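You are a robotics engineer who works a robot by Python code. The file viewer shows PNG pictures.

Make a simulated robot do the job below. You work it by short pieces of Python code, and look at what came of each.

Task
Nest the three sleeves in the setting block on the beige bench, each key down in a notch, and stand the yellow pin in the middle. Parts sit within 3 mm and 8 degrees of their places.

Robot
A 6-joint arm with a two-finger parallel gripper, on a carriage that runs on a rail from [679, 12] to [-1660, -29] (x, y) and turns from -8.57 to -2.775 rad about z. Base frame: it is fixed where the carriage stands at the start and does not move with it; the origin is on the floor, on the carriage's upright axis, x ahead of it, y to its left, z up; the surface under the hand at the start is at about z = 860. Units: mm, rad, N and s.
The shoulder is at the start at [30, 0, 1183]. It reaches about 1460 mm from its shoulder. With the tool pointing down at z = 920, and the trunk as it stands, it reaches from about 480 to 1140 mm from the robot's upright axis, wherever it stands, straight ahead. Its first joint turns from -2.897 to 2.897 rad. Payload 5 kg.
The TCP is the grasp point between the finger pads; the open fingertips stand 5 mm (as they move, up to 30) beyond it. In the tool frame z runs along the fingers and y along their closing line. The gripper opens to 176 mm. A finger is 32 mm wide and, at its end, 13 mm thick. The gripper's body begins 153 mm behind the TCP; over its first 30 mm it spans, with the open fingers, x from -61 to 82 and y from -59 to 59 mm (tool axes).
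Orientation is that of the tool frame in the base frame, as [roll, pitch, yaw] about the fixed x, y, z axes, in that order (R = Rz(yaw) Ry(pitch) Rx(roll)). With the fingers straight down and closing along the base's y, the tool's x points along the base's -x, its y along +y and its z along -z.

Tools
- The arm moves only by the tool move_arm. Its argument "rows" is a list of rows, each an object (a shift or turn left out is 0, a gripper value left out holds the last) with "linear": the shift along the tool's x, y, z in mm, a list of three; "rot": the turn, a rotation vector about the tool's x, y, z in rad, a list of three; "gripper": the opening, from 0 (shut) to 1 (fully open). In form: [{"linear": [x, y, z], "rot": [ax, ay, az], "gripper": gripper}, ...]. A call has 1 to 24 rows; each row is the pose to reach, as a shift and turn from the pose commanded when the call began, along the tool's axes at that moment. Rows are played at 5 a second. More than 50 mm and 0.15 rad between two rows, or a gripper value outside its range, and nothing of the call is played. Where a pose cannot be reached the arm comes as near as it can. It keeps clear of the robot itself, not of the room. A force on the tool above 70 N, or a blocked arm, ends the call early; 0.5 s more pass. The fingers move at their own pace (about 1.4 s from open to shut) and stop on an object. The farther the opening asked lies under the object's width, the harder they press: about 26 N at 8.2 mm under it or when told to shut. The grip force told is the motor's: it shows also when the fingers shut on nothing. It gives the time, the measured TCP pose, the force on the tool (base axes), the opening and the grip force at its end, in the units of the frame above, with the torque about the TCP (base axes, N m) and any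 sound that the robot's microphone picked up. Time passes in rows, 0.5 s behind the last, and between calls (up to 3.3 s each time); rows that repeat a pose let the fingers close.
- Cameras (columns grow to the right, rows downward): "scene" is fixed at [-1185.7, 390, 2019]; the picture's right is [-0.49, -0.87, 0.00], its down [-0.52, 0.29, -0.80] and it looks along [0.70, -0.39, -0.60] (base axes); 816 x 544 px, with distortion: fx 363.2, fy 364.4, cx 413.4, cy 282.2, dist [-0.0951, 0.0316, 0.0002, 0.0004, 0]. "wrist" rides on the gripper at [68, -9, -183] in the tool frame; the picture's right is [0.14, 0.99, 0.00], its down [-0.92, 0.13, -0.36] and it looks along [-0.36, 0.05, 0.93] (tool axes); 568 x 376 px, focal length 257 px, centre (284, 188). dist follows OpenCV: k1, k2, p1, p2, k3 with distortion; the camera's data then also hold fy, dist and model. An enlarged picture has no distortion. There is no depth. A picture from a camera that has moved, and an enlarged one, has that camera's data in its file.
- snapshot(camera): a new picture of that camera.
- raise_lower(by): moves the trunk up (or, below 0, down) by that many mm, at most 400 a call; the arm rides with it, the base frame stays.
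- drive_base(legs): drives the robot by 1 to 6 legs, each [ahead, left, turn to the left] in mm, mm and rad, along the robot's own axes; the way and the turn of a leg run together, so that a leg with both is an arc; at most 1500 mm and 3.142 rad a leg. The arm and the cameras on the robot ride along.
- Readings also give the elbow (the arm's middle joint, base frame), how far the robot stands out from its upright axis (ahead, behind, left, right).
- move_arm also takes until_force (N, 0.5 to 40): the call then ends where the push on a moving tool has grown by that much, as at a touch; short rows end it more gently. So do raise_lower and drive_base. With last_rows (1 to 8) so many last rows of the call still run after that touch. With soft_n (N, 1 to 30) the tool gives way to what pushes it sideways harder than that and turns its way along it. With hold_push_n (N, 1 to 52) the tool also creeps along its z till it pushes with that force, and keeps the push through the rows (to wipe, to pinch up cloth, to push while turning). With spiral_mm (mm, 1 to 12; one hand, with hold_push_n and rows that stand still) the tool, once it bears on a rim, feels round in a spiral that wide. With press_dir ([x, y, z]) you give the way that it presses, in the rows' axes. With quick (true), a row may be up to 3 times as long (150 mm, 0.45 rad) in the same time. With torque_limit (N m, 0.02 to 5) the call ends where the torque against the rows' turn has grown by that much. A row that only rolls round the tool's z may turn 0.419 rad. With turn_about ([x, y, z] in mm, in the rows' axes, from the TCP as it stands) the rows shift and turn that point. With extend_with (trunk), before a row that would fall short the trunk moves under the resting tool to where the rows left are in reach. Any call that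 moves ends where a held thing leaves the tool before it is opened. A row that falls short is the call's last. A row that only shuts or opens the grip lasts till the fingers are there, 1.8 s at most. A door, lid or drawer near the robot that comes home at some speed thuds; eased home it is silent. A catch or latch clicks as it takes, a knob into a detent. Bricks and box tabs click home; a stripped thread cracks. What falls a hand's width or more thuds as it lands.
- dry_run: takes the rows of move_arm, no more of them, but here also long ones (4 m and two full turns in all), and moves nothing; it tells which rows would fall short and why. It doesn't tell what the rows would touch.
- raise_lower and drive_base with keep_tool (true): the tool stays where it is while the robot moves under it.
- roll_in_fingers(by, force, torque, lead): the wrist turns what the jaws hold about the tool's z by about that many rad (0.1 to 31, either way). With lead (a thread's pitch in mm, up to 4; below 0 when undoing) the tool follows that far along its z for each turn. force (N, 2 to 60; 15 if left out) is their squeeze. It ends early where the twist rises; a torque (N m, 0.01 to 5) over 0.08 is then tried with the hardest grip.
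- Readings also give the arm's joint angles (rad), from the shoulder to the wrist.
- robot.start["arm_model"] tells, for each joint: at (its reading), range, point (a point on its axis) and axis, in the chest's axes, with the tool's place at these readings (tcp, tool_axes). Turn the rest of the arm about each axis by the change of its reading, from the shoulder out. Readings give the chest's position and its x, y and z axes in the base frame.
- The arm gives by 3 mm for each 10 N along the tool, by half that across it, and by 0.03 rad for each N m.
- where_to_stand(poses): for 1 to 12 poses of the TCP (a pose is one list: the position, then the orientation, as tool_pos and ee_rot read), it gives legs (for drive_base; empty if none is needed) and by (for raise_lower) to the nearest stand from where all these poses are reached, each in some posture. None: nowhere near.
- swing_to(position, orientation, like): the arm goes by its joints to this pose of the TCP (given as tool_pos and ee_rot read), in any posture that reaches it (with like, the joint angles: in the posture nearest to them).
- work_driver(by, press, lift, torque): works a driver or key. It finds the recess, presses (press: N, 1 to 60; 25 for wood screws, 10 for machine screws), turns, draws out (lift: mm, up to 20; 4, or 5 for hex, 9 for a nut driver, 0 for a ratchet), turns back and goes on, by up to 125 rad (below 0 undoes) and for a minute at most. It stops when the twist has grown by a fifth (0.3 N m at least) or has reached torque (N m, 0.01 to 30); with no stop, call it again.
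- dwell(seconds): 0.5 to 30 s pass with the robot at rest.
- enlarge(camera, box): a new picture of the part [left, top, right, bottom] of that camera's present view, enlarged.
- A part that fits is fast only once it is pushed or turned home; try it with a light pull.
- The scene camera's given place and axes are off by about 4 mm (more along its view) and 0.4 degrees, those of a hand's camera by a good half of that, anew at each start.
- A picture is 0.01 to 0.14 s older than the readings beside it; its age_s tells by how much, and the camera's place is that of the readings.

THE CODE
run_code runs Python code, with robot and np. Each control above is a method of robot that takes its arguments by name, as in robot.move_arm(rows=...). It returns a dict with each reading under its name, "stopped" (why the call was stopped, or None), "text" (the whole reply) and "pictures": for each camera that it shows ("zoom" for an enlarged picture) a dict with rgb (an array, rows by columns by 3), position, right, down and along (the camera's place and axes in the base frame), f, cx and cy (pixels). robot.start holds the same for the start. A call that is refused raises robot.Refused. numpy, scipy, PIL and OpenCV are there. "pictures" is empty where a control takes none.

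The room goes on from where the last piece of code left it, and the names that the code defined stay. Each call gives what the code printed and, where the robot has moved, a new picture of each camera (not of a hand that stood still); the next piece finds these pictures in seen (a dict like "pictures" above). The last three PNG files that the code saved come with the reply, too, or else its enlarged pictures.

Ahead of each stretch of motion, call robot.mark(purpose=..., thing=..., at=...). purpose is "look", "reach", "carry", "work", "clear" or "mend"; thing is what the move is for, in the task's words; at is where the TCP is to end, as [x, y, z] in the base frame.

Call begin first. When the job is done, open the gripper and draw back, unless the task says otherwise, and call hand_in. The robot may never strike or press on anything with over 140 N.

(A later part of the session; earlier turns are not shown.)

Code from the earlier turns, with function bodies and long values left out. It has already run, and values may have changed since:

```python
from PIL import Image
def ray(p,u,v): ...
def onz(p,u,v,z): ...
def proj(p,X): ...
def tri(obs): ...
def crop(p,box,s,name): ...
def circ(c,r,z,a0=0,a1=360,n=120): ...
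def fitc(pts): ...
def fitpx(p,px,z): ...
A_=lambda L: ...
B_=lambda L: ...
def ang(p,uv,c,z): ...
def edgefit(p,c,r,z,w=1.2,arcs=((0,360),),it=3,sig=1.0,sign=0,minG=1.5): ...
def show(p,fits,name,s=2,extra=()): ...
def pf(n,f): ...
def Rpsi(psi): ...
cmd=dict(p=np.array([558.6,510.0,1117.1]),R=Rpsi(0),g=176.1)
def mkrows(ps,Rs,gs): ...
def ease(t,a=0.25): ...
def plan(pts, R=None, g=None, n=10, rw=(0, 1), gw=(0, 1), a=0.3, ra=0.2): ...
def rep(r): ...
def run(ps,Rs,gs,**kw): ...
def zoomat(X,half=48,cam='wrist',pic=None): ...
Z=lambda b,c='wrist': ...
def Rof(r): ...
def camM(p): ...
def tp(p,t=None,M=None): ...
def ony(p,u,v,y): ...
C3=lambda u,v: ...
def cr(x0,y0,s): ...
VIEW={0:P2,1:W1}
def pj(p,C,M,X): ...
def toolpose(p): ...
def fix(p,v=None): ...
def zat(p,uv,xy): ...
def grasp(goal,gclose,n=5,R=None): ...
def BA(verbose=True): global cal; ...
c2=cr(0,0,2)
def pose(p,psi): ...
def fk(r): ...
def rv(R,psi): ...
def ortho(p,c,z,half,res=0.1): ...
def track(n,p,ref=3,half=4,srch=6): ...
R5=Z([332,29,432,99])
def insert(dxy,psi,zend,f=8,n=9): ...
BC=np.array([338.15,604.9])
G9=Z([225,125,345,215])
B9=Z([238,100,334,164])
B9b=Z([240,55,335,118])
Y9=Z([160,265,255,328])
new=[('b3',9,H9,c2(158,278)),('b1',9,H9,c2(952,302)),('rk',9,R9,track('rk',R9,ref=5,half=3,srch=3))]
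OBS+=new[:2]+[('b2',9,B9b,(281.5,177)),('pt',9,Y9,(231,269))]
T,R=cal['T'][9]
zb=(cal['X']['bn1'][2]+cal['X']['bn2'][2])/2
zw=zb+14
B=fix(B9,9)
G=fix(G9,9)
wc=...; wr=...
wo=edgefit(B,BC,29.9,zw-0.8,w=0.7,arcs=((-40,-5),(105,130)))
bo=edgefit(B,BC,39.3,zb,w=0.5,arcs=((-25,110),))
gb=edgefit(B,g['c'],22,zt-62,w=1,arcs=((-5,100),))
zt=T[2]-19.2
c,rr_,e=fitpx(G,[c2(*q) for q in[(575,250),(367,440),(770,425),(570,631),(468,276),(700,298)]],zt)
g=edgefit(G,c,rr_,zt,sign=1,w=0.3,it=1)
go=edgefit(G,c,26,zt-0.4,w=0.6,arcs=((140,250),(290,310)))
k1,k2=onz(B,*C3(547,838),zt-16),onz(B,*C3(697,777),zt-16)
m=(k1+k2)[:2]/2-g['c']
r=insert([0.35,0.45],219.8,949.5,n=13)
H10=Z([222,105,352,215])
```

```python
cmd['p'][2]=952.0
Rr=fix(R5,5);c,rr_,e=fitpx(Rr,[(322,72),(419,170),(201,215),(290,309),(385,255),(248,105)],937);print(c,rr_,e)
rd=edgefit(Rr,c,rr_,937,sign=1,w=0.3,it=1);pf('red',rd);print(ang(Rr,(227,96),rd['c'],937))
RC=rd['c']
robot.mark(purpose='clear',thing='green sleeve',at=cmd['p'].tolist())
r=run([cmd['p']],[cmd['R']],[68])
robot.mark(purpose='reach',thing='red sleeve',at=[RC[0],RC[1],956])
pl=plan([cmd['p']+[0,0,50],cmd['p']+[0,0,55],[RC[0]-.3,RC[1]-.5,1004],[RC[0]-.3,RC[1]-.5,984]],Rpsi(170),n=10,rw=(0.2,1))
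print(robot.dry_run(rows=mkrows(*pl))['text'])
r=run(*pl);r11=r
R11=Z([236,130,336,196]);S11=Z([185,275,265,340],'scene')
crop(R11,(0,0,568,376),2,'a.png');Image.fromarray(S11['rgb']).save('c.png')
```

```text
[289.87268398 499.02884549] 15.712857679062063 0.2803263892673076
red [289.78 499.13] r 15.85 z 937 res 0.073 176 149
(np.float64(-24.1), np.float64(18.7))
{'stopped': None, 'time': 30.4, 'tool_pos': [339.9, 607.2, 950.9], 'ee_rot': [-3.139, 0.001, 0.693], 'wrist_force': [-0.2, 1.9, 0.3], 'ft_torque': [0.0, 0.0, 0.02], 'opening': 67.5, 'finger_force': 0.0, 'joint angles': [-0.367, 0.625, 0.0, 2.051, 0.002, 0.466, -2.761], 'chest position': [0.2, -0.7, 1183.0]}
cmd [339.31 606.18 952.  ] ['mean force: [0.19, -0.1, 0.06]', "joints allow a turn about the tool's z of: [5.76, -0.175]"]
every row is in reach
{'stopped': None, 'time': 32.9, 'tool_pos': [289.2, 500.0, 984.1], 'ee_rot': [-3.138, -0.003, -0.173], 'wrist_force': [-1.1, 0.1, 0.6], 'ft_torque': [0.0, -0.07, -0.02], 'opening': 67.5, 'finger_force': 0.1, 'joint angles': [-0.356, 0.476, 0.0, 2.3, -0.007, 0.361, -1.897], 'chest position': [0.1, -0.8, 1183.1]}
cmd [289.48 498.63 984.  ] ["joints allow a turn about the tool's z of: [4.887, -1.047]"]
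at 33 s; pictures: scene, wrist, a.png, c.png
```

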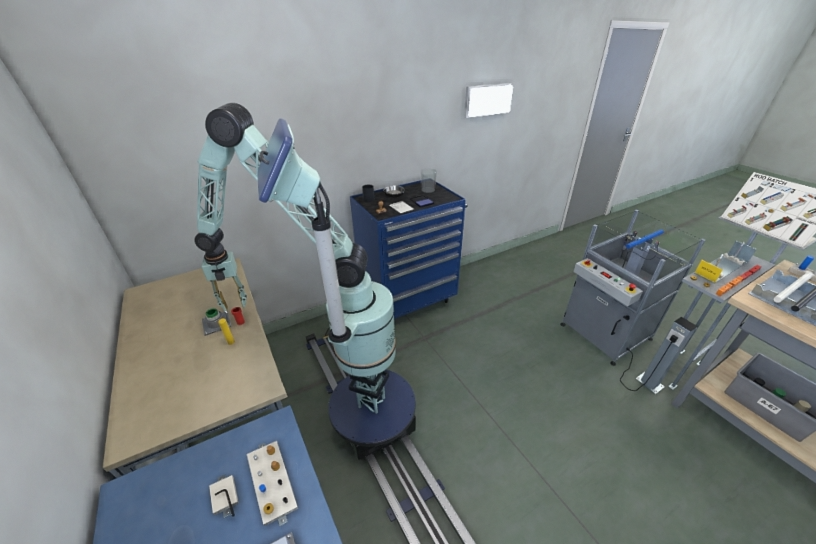

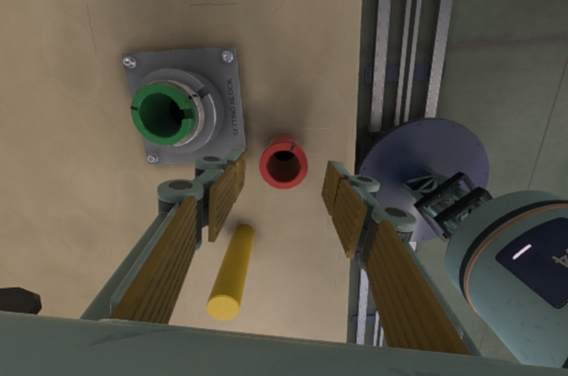

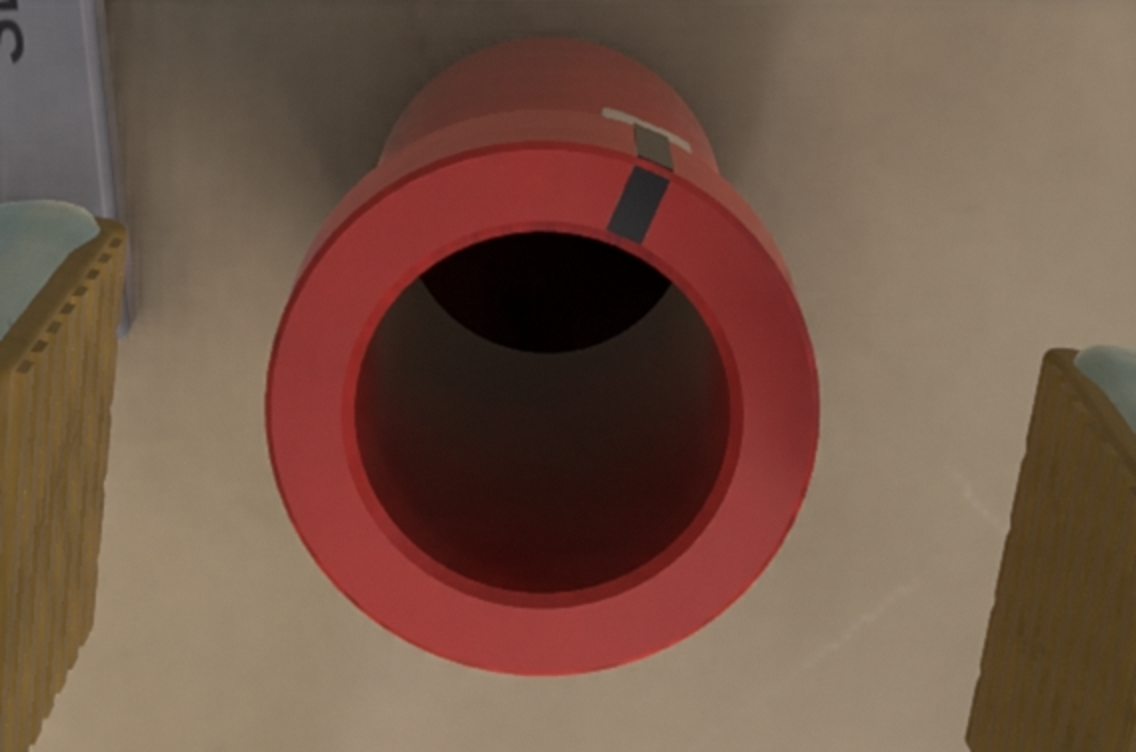

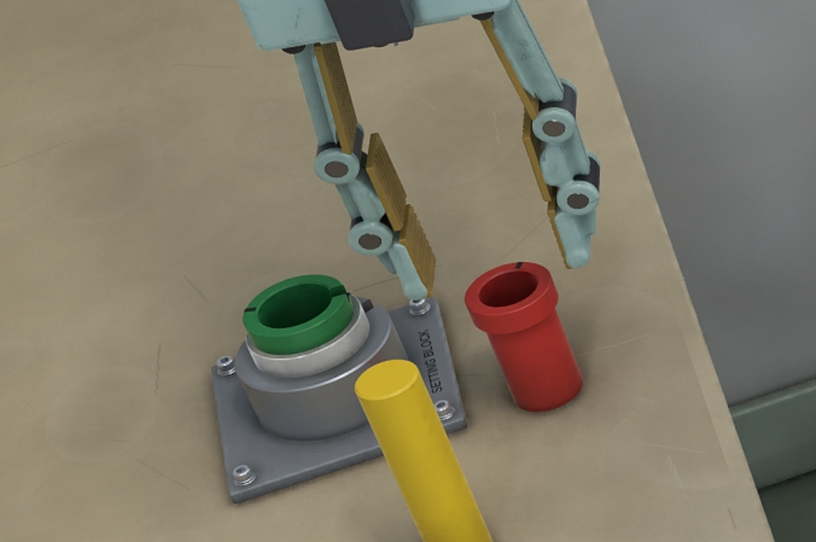

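```python
B11=Z([118,78,228,151]);B11b=Z([115,42,245,170]);Y11=Z([176,265,271,328]);B11c=Z([118,35,238,114])
Image.fromarray(np.vstack([np.hstack([B11b['rgb'],B11c['rgb']]),np.hstack([Y11['rgb'],R11['rgb']])])).save('a.png');crop(B11,(0,0,568,376),3,'b.png')
```

```text
at 33 s; pictures: a.png, b.png
```

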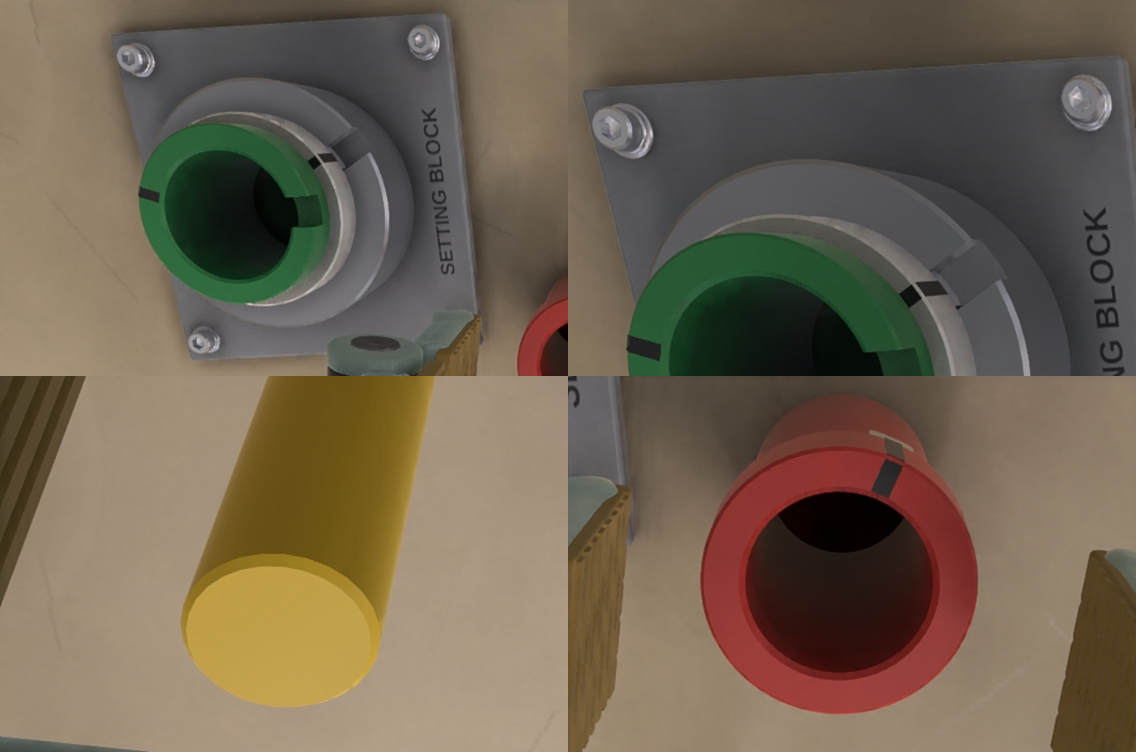

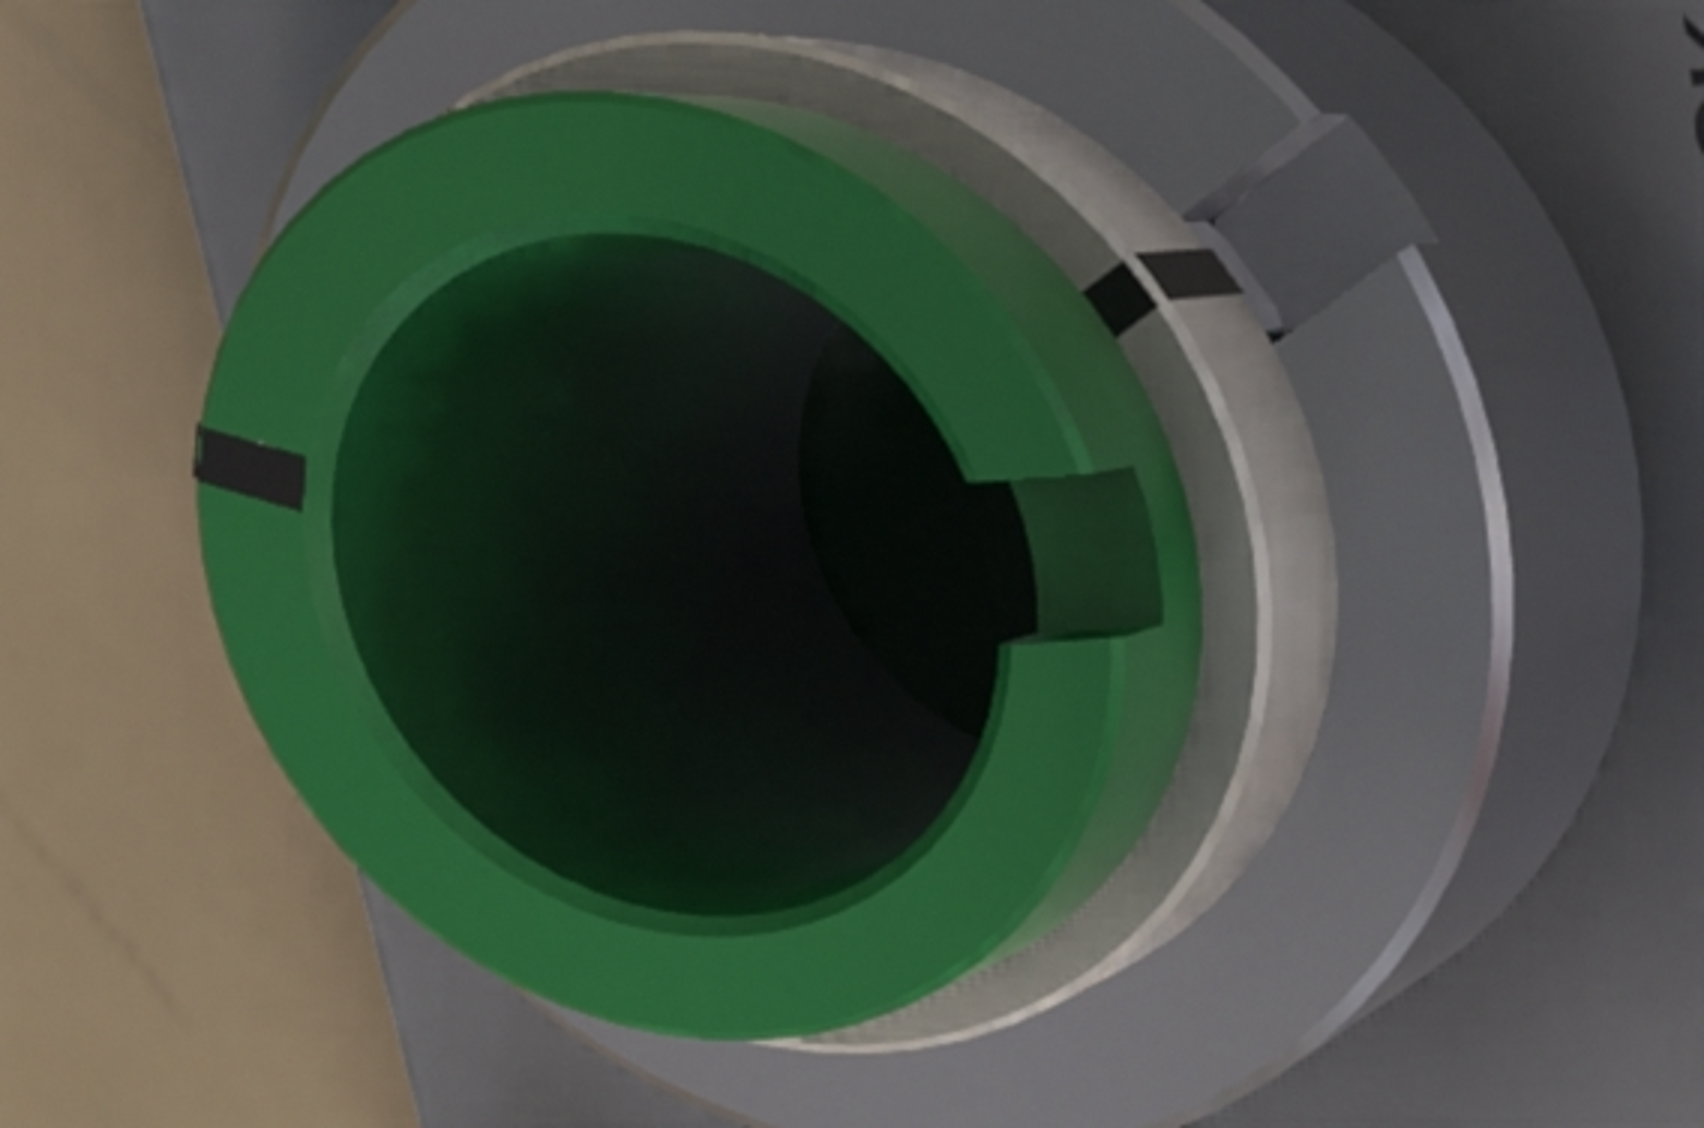

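```python
VIEW[11]=R11
OBS+=[('b2',11,B11c,(42.5,127)),('b1',11,B11c,(512.5,99)),('b3',11,B11b,(200.5,342.5)),('rk',11,R11,c2(639,205)),('pt',11,Y11,(279,260))];BA()
T,R=cal['T'][11];print(rv(R,170),rv(fk(r)[1],170),fk(r)[0])
zr=cal['X']['rk'][2];zb=(cal['X']['bn1'][2]+cal['X']['bn2'][2])/2;zg=zb+28
Rr=fix(R11,11);c,rr_,e=fitpx(Rr,[c2(*q) for q in[(545,231),(355,410),(729,410),(542,592),(420,275),(671,279)]],zr-1)
rd=edgefit(Rr,c,rr_,zr-1,sign=1,w=0.35,it=1);pf('red',rd);RC=rd['c'];rka=ang(Rr,c2(639,205),RC,zr);print(rka)
d=np.r_[RC,zr]-T;print('offset',d)
B=fix(B11,11);c,rr_,e=fitpx(B,[C3(*q) for q in[(620,233),(331,510),(720,915),(900,855),(400,325),(460,800),(780,280)]],zg-1)
gi=edgefit(B,c,rr_,zg-1,sign=1,w=0.35,it=1,arcs=((-20,200),));pf('green',gi)
print('gnotch',[ang(B,C3(*q),gi['c'],zg) for q in[(968,483),(1076,474),(1006,648),(1108,639)]],'gkey',ang(B,C3(253,468),gi['c'],zg))
assert np.linalg.norm(d[:2])<3
goal=cmd['p']+d+[0,0,19.2]
robot.mark(purpose='reach',thing='red sleeve',at=goal.tolist())
r=grasp(goal,34,n=4);r12=r
R12=Z([235,138,335,208]);S12=Z([190,275,270,340],'scene')
crop(R12,(0,0,568,376),2,'a.png');Image.fromarray(S12['rgb']).save('c.png')
```

```text
cost 47.29402128635638 247 max 2.437153851201992 98 74
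wrist [-0.88 -0.86  1.62  1.09  1.02  0.96] [0.31 0.31 0.95 1.22 1.27 0.99] scene [ 1.79 -3.06  0.25 -0.7  -0.13 -1.65]
views [[ 0.38 -0.22  0.2   0.04 -1.02 -0.34]
 [-1.22 -0.06  0.32  0.9  -0.41  1.29]
 [ 0.18  0.33 -0.28  0.05 -0.61  0.78]
 [ 0.71  0.32 -0.58 -0.24 -0.97 -3.12]
 [-0.15  0.01 -0.32 -0.73  0.34  0.11]
 [-0.2   0.63  0.02 -0.07  0.37 -1.22]
 [-0.57 -0.28  0.51 -1.45  1.55  0.12]
 [ 0.31 -0.14  0.76 -1.64 -0.21 -0.9 ]
 [ 0.18 -0.48 -0.57 -0.2  -0.23 -0.3 ]]
dy,hw,tip 0.3848435880000936 16.035868821780756 [ 3.88392639 27.44948058 29.81806999]
{'b1': [390.38, 554.95, 872.63], 'b2': [388.37, 657.55, 873.25], 'b3': [285.84, 655.55, 873.23], 'b4': [287.73, 553.32, 873.51], 'bn1': [347.87, 580.49, 904.2], 'bn2': [355.7, 584.97, 904.37], 'gk': [398.52, 699.08, 922.99], 'gn1': [376.43, 740.61, 922.61], 'gn2': [384.47, 745.23, 922.72], 'pt': [174.31, 558.46, 989.1], 'rk': [306.76, 491.53, 936.96], 'wk': [518.69, 505.74, 908.79], 'wn1': [558.96, 532.42, 908.4], 'wn2': [556.83, 541.27, 908.29]}
{0: [558.57, 509.45, 1117.42], 1: [528.82, 530.98, 972.52], 2: [530.22, 530.47, 926.48], 3: [428.85, 568.49, 1002.77], 4: [425.14, 571.91, 1002.36], 5: [337.89, 605.68, 981.15], 7: [393.94, 722.14, 968.78], 9: [338.44, 606.09, 1009.23], 11: [289.07, 498.27, 983.97]}
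[ 2.  -4.   1.3] [ 2.9 -4.5  0.8] [290.18928175 498.74207598 983.772472  ]
red [289.41 499.79] r 15.32 z 935.9635204376956 res 0.022 180 180
(np.float64(-25.6), np.float64(19.2))
offset [  0.34280221   1.52305927 -47.01133486]
green [338.24 606.54] r 18.86 z 931.2844955285675 res 0.019 110 110
gnotch [(np.float64(-75.0), np.float64(19.2)), (np.float64(-78.0), np.float64(25.3)), (np.float64(-102.1), np.float64(19.6)), (np.float64(-98.6), np.float64(25.4))] gkey (np.float64(71.6), np.float64(22.8))
{'stopped': None, 'time': 34.7, 'tool_pos': [289.4, 501.6, 954.3], 'ee_rot': [-3.14, -0.003, -0.171], 'wrist_force': [-0.3, 0.2, 0.4], 'ft_torque': [-0.01, -0.01, 0.01], 'opening': 44.3, 'finger_force': 25.5, 'joint angles': [-0.36, 0.524, 0.0, 2.309, -0.01, 0.305, -1.894], 'chest position': [0.2, -0.7, 1183.1]}
cmd [289.83 500.16 956.19] ["joints allow a turn about the tool's z of: [4.887, -1.047]"]
at 35 s; pictures: scene, wrist, a.png, c.png
```

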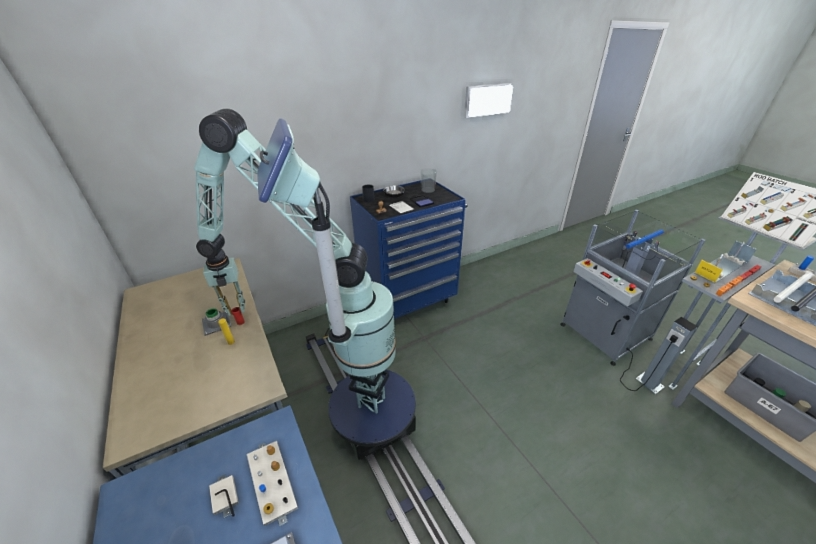

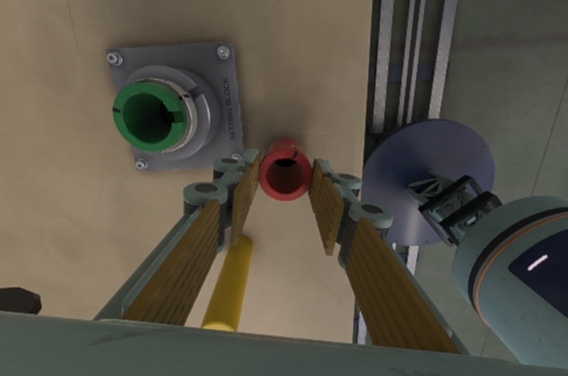

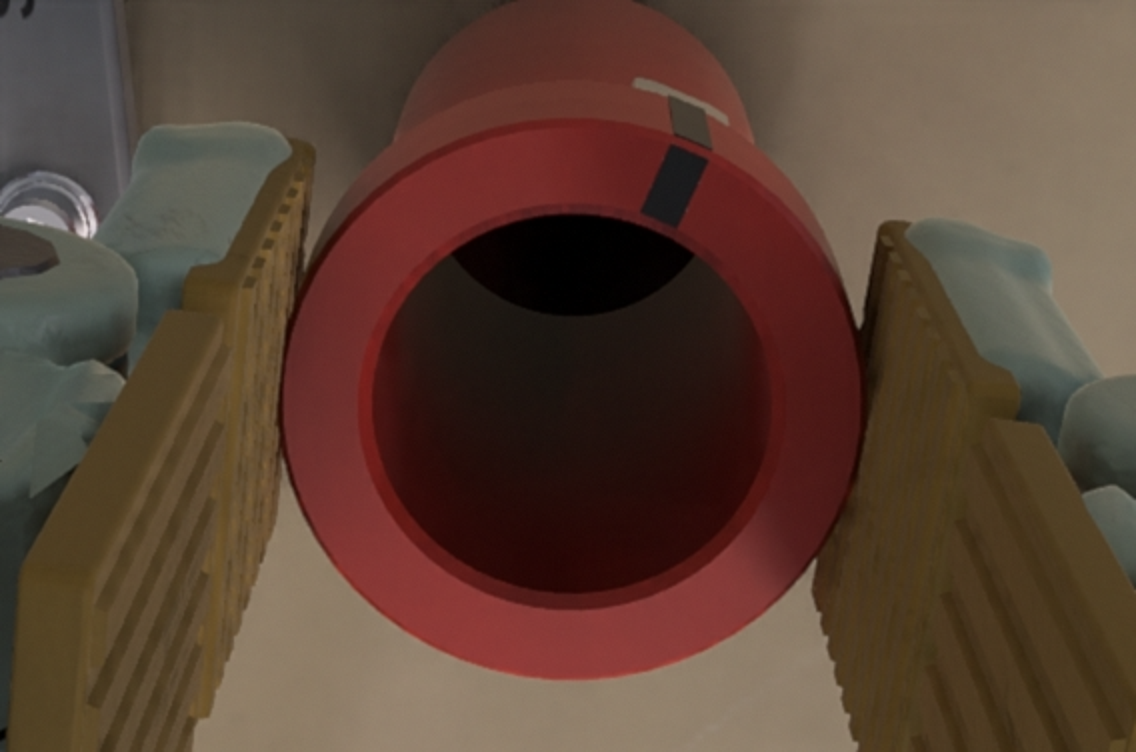

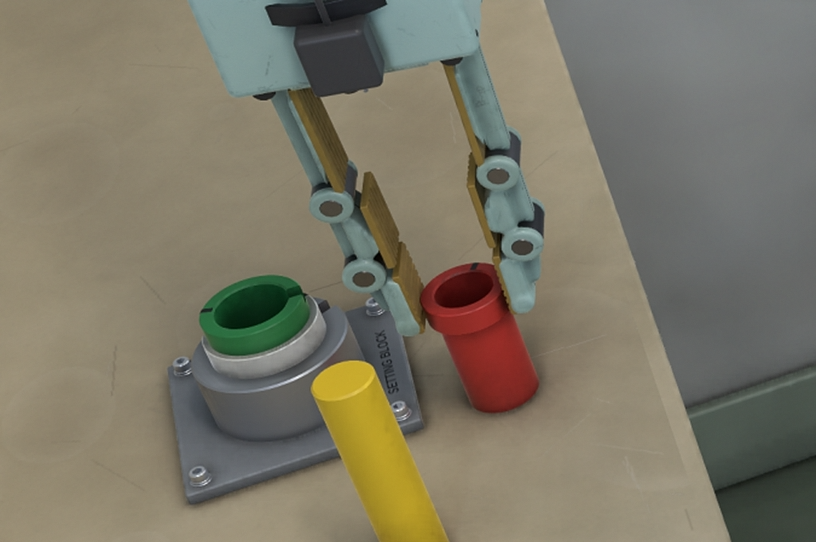

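```python
T,R=toolpose(R12);Rr=fix(R12)
for dd in(18,18.5,19):
    c,rr_,e=fitpx(Rr,[c2(*q) for q in[(575,214),(372,400),(772,400),(570,593),(452,252),(695,252)]],T[2]-dd-1)
    rd=edgefit(Rr,c,rr_,T[2]-dd-1,sign=1,w=0.3,it=1);pf('red',rd)
    roff=R.T@(np.r_[rd['c'],T[2]-dd]-T);print(roff)
print(T,fk(r)[0],rv(R,170),rv(fk(r)[1],170))
goal=np.r_[np.array([338.1,605.7])-(Rpsi(107.2)@roff)[:2],1038.5]
pl=plan([cmd['p']+[0,0,100],cmd['p']+[5,10,110],goal+[0,0,28],goal],Rpsi(107.2),n=12,rw=(0.12,1))
t=robot.dry_run(rows=mkrows(*pl))['text'];print(np.round(pl[0]).tolist(),t);assert 'every row' in t
robot.mark(purpose='carry',thing='red sleeve',at=[goal[0],goal[1],965])
r=run(*pl);r13=r
H13=Z([225,82,350,215]);S13=Z([180,270,260,335],'scene');R13=Z([232,134,338,206]);B13=Z([238,100,334,164])
crop(H13,(140,0,430,376),3,'a.png');crop(B13,(0,0,568,376),3,'b.png');crop(R13,(0,0,568,376),2,'c.png')
```

```text
red [289.18 500.1 ] r 15.28 z 936.6333282150773 res 0.019 180 180
[ 0.57686762 -0.12923202 18.00251476]
red [289.01 500.1 ] r 15.32 z 936.1333282150773 res 0.019 180 180
[ 0.41158399 -0.10400158 18.50186279]
red [288.85 500.1 ] r 15.36 z 935.6333282150773 res 0.019 180 180
[ 0.24616949 -0.07863187 19.0012101 ]
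[288.51826511 500.04762822 955.63332822] [289.24649667 501.15751469 955.58988585] [ 1.1 -3.9  3. ] [ 1.7 -4.4  4.8]
[[290.0, 500.0, 959.0], [290.0, 500.0, 969.0], [290.0, 501.0, 986.0], [291.0, 503.0, 1008.0], [294.0, 509.0, 1031.0], [301.0, 524.0, 1049.0], [310.0, 544.0, 1057.0], [320.0, 565.0, 1059.0], [329.0, 586.0, 1055.0], [335.0, 600.0, 1049.0], [338.0, 605.0, 1042.0], [338.0, 606.0, 1038.0]] every row is in reach
{'stopped': None, 'time': 37.6, 'tool_pos': [338.0, 607.1, 1037.2], 'ee_rot': [-3.141, -0.001, -1.272], 'wrist_force': [0.0, 0.1, -1.3], 'ft_torque': [-0.01, 0.01, -0.02], 'opening': 44.3, 'finger_force': 25.1, 'joint angles': [-0.37, 0.511, 0.0, 2.011, 0.0, 0.62, -0.791], 'chest position': [0.2, -0.7, 1183.1]}
cmd [ 337.95  605.91 1038.5 ] ["joints allow a turn about the tool's z of: [3.665, -2.094]"]
at 38 s; pictures: scene, wrist, a.png, b.png, c.png
```

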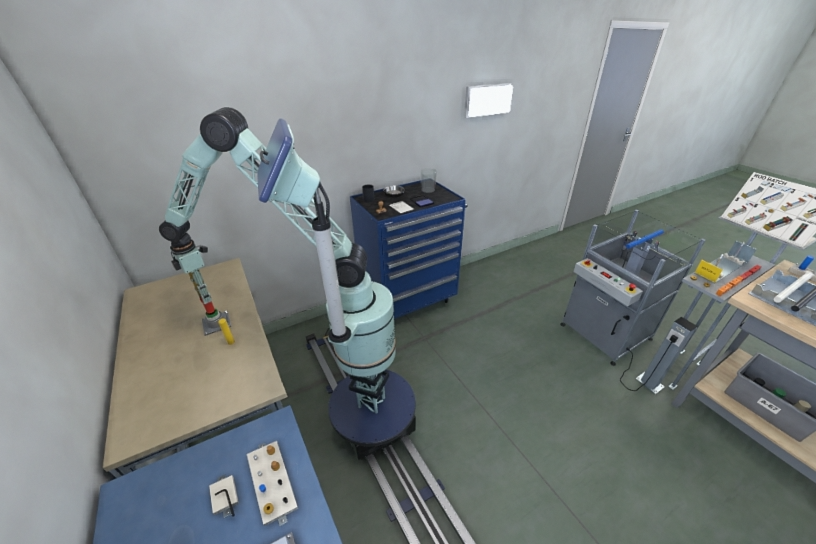

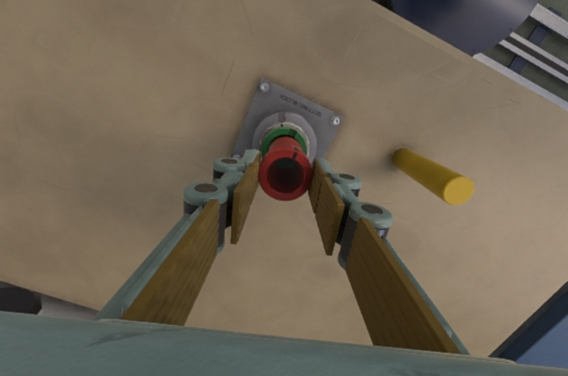

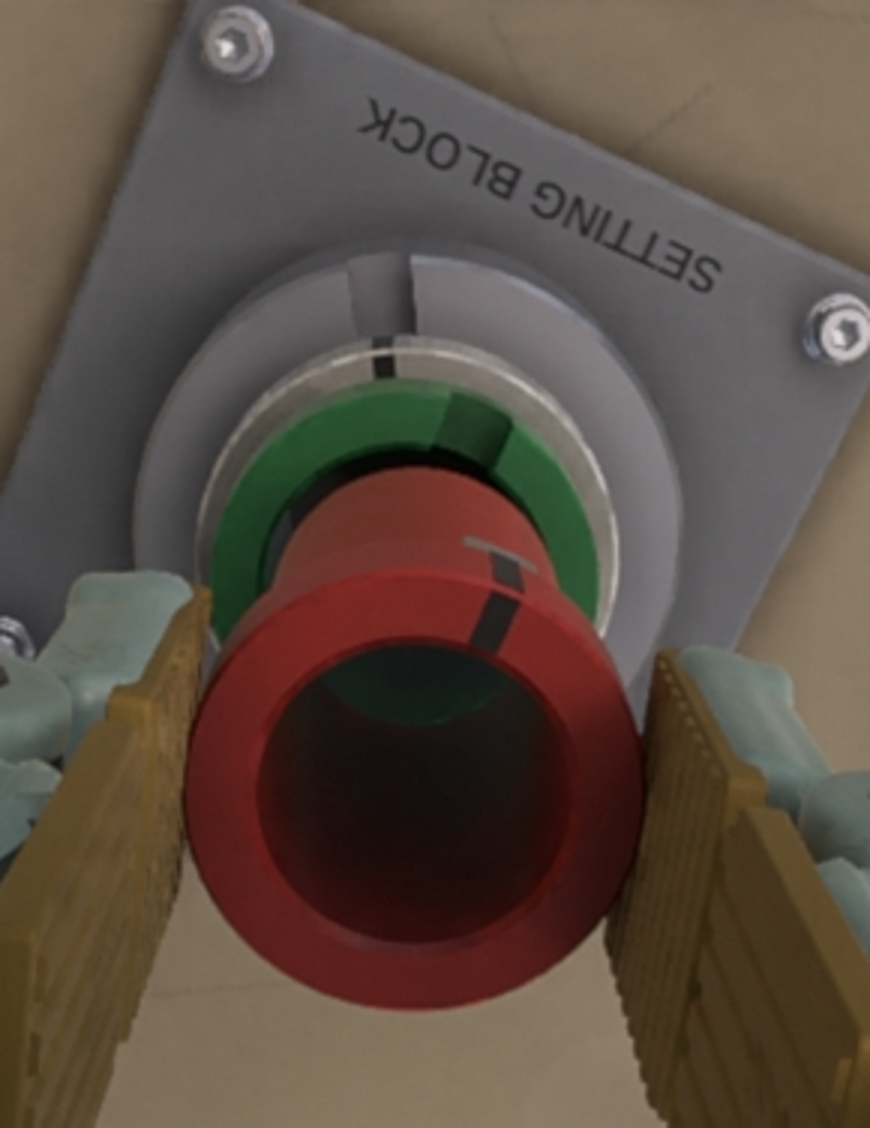

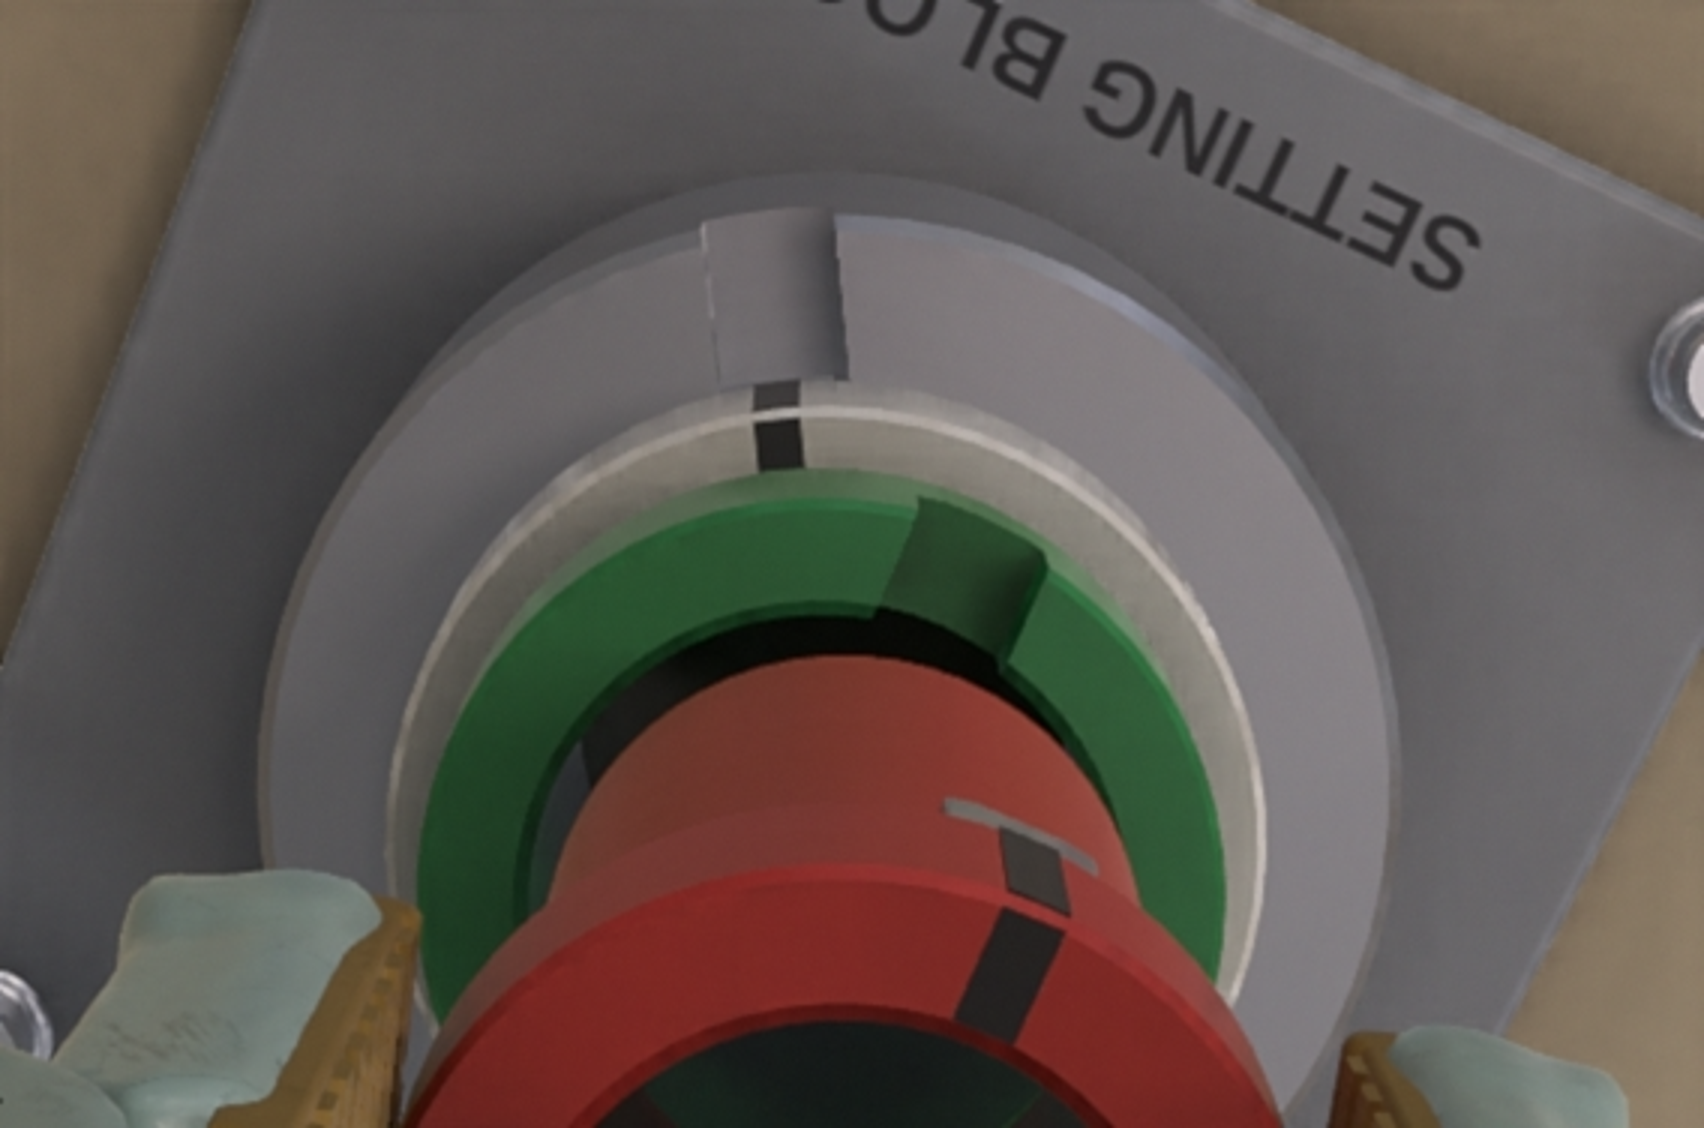

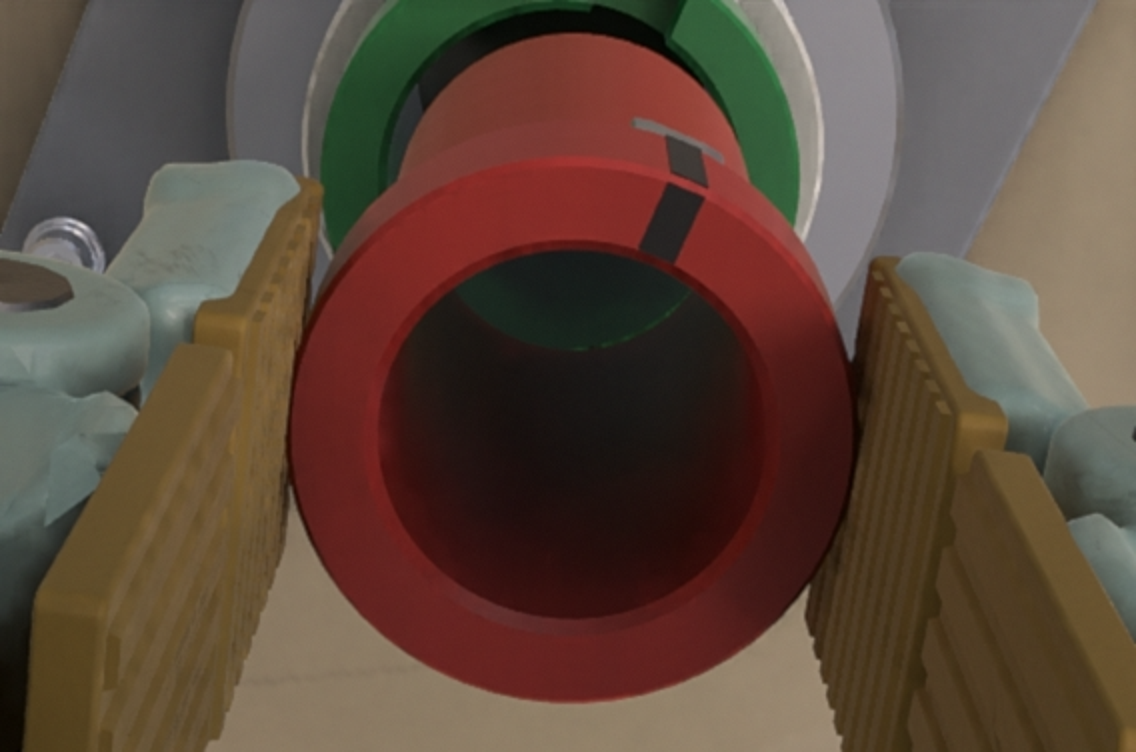

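```python
B13b=Z([252,72,347,135]);Y13=Z([385,142,485,208])
VIEW[13]=B13;cH=cr(140,0,3)
OBS+=[('b1',13,B13b,track('b1',B13b,ref=5)),('b4',13,B13b,track('b4',B13b,ref=5))]
Y=fix(Y13);y=edgefit(Y,cal['X']['pt'],13.6,989.1,sign=-1,w=1.5,arcs=((-60,90),));pf('pin',y)
OBS+=[('pt',13,Y13,tuple(proj(Y,np.r_[y['c'],989.1])[0]))]
BA()
T,R=cal['T'][13];print(rv(R,107.2),rv(fk(r)[1],107.2),fk(r)[0])
zb=(cal['X']['bn1'][2]+cal['X']['bn2'][2])/2;zg=zb+28;zt=T[2]-18.5
B=fix(B13,13);Rr=fix(R13,13)
print('g in',fitpx(B,[C3(*q) for q in[(513,900),(545,760),(650,650),(800,601),(880,604),(1010,662),(1100,770)]],zg))
go=edgefit(B,[338.2,606.3],26.2,zg-0.8,w=1,arcs=((185,225),(345,385)),sign=1);pf('green out',go)
bo=edgefit(B,BC,40,zb-0.8,w=0.7,arcs=((190,225),(345,375)));pf('blk',bo)
c,rr_,e=fitpx(Rr,[c2(*q) for q in[(575,251),(381,430),(762,430),(570,617),(457,288),(693,290)]],zt-1)
rd=edgefit(Rr,c,rr_,zt-1,sign=1,w=0.3,it=1);pf('red',rd)
rb=edgefit(B,rd['c'],18.4,zt-75.5,w=1.2,arcs=((230,345),));pf('red bottom outer',rb)
print('key',ang(B,C3(1008,975),rd['c'],zt),'notch',[ang(B,C3(*q),go['c'],zg) for q in[(917,517),(880,604),(1043,576),(1010,660)]])
show(B,[go,bo,rb],'a.png',extra=[circ(go['c'],19.9,zg,n=60)]);show(Rr,[rd],'b.png',extra=[circ(rd['c'],15.32,zt-77,n=40),circ(rd['c'],18.4,zt-75.5,n=40)]);show(Y,[y],'c.png',extra=[circ(y['c'],y['r'],989.1,n=30)])
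```

```text
b1 [-0.3  1.3] 0.92 [71.3 91.1]
b4 [-0.4  1.3] 0.95 [503.7 295. ]
pin [174.06 559.8 ] r 13.83 z 989.1 res 0.033 75 75
cost 50.40709499315864 259 max 2.427452666040588 101 77
wrist [-0.92 -0.84  1.57  1.14  1.33  1.13] [0.3  0.31 0.94 1.2  1.24 0.98] scene [ 1.74 -2.69  0.38 -0.63 -0.05 -1.87]
views [[ 0.41 -0.18  0.18  0.1  -1.19 -0.36]
 [-1.21  0.    0.31  1.03 -0.45  1.26]
 [ 0.19  0.4  -0.29  0.14 -0.7   0.83]
 [ 0.7   0.43 -0.56 -0.21 -0.87 -3.17]
 [-0.15  0.11 -0.3  -0.68  0.44  0.05]
 [-0.25  0.78 -0.01 -0.18  0.4  -1.3 ]
 [-0.56 -0.16  0.52 -1.31  1.52  0.06]
 [ 0.24 -0.06  0.74 -1.63 -0.12 -1.1 ]
 [ 0.08 -0.35 -0.58 -0.29  0.03 -0.5 ]
 [ 0.18 -1.06  0.02 -0.82 -0.52  0.09]]
dy,hw,tip 0.40412299857335404 16.038869413299476 [ 3.90991707 27.51536606 29.89712652]
{'b1': [390.33, 555.07, 872.54], 'b2': [388.36, 657.66, 873.21], 'b3': [285.81, 655.66, 873.22], 'b4': [287.65, 553.37, 873.53], 'bn1': [347.82, 580.6, 904.16], 'bn2': [355.65, 585.08, 904.33], 'gk': [398.52, 699.18, 922.97], 'gn1': [376.44, 740.72, 922.58], 'gn2': [384.48, 745.35, 922.68], 'pt': [174.28, 558.64, 989.12], 'rk': [306.67, 491.64, 936.95], 'wk': [518.68, 505.8, 908.72], 'wn1': [558.96, 532.47, 908.34], 'wn2': [556.83, 541.32, 908.22]}
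{0: [558.6, 509.48, 1117.41], 1: [528.82, 531.04, 972.51], 2: [530.24, 530.54, 926.48], 3: [428.84, 568.6, 1002.8], 4: [425.13, 572.02, 1002.38], 5: [337.84, 605.83, 981.12], 7: [393.95, 722.26, 968.79], 9: [338.37, 606.17, 1009.22], 11: [288.97, 498.4, 983.97], 13: [337.49, 606.76, 1037.93]}
[-1.9  2.1 -1.4] [-0.4  0.2 -1.6] [ 338.22416002  606.18250865 1037.93798453]
g in (array([338.40872248, 606.34203233]), np.float64(19.953779274855528), np.float64(0.08278450796480909))
green out [338.38 606.45] r 26.15 z 931.4463459396449 res 0.033 39 37
blk [338.51 605.8 ] r 39.81 z 903.4463459396449 res 0.053 33 33
red [337.65 606.37] r 15.32 z 1018.4321307068483 res 0.023 180 180
red bottom outer [337.2  605.73] r 18.45 z 943.9321307068483 res 0.016 58 58
key (np.float64(-88.1), np.float64(19.2)) notch [(np.float64(-78.4), np.float64(25.8)), (np.float64(-75.6), np.float64(20.1)), (np.float64(-98.0), np.float64(25.6)), (np.float64(-101.4), np.float64(20.2))]
at 38 s; pictures: a.png, b.png, c.png
```

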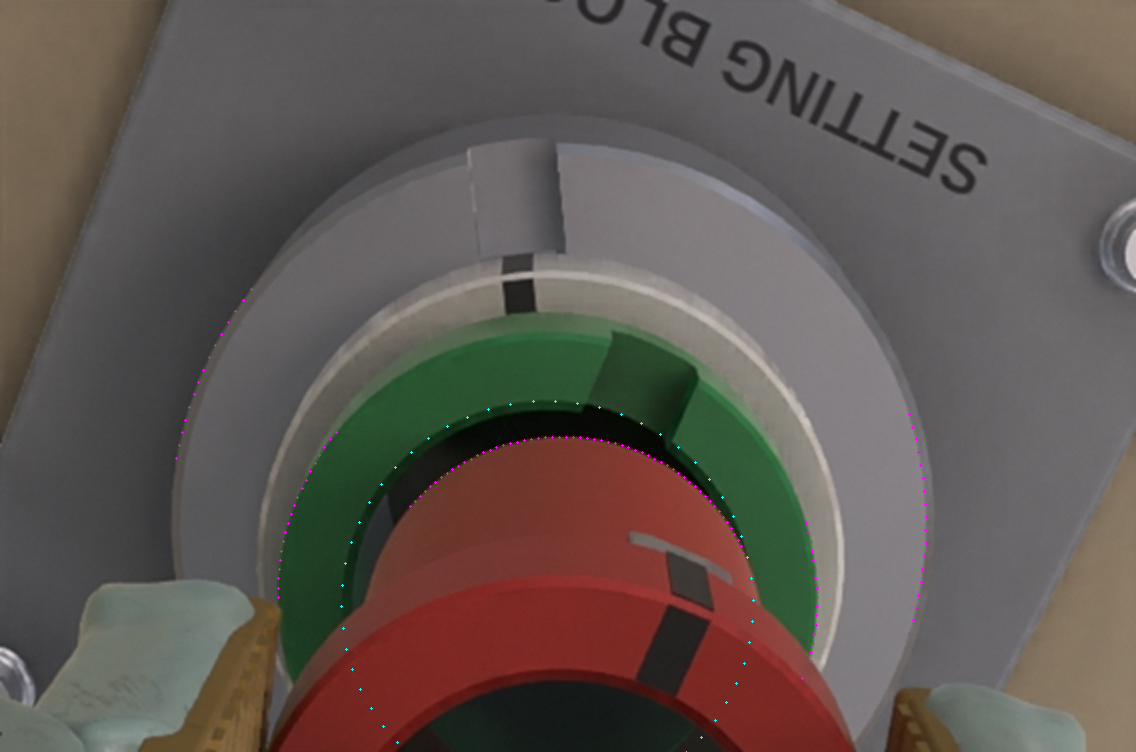

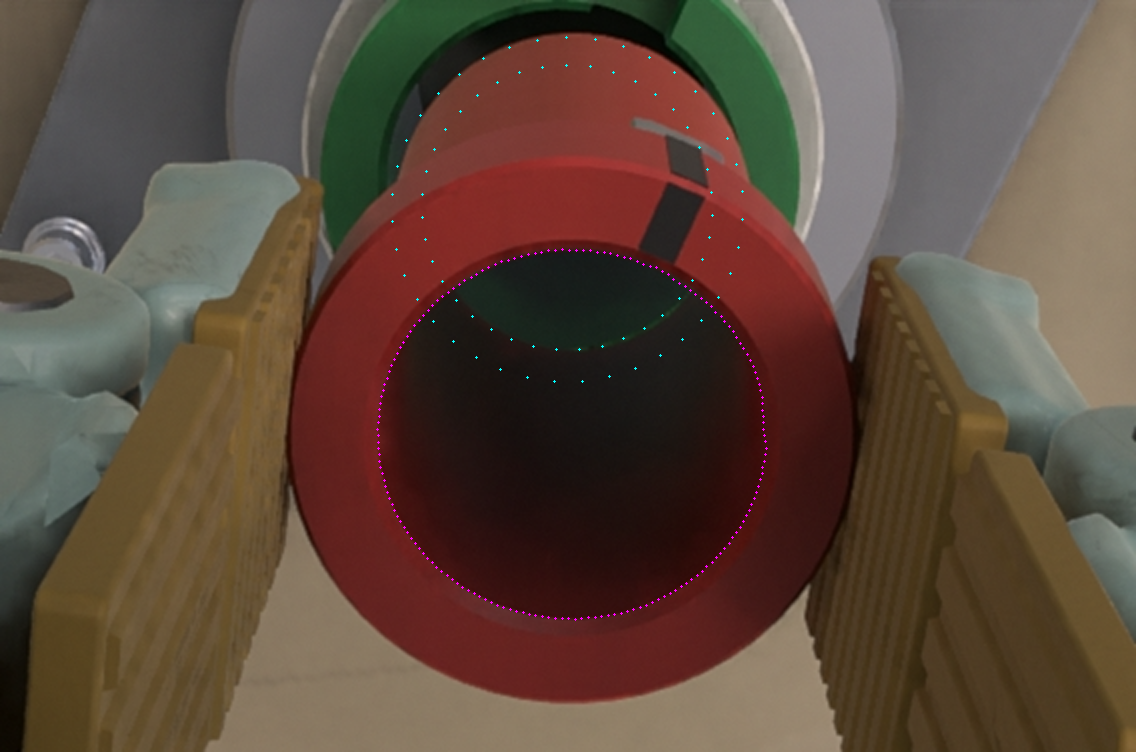

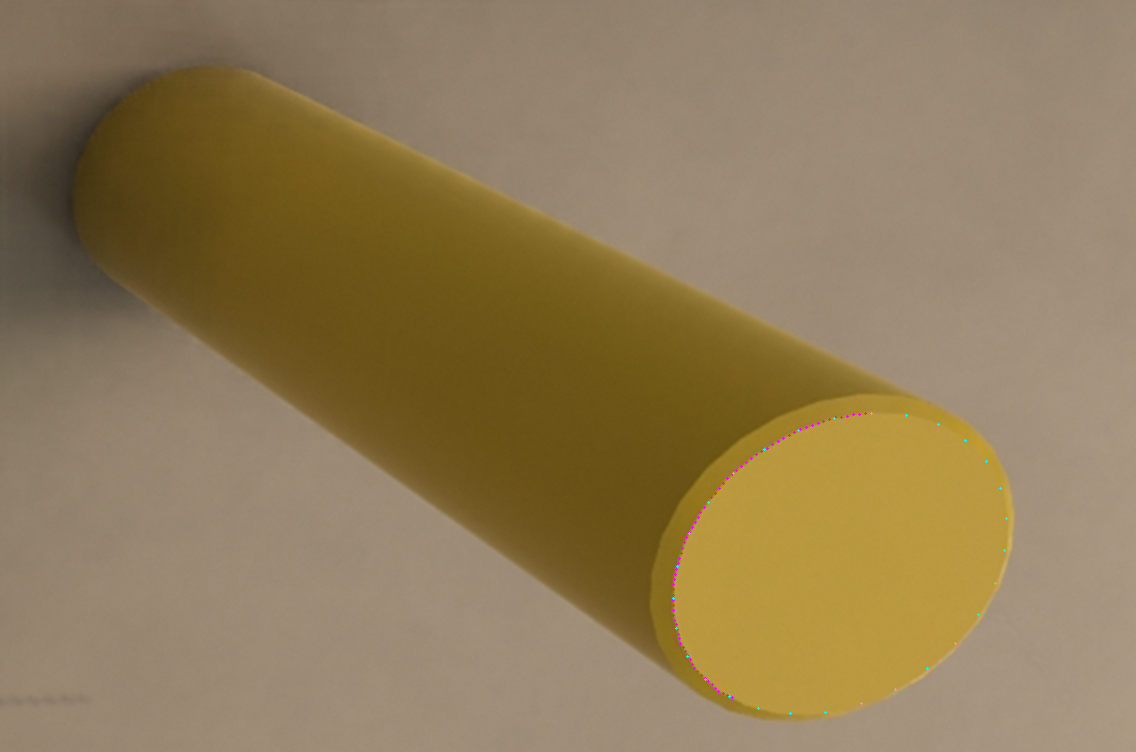

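```python
r=insert([1.05,0.15],107.0,962.5,n=16);r14=r
H14=Z([222,105,352,215]);S14=Z([180,275,260,340],'scene');print(fk(r)[0],toolpose(H14)[0])
```

```text
{'stopped': "stopped in row 16: the force on the tool changed by as much as was asked; the commanded pose now lies on the row's line, as far along as the tool got", 'time': 41.7, 'tool_pos': [339.3, 608.2, 965.0], 'ee_rot': [3.14, -0.003, -1.272], 'wrist_force': [-0.5, 0.1, 0.0], 'ft_torque': [0.0, -0.01, 0.0], 'opening': 44.3, 'finger_force': 25.5, 'joint angles': [-0.368, 0.606, 0.0, 2.046, 0.0, 0.492, -0.794], 'chest position': [0.2, -0.7, 1183.0]}
cmd [339.   606.06 962.5 ] ["joints allow a turn about the tool's z of: [3.665, -2.094]", "stopped in row 16: the force on the tool changed by as much as was asked; the commanded pose now lies on the row's line, as far along as the tool got"]
[339.64477317 606.00798759 964.38258263] [338.63233419 606.43492344 965.39458223]
at 42 s; pictures: scene, wrist, 108_zoom.png, 109_zoom.png
```

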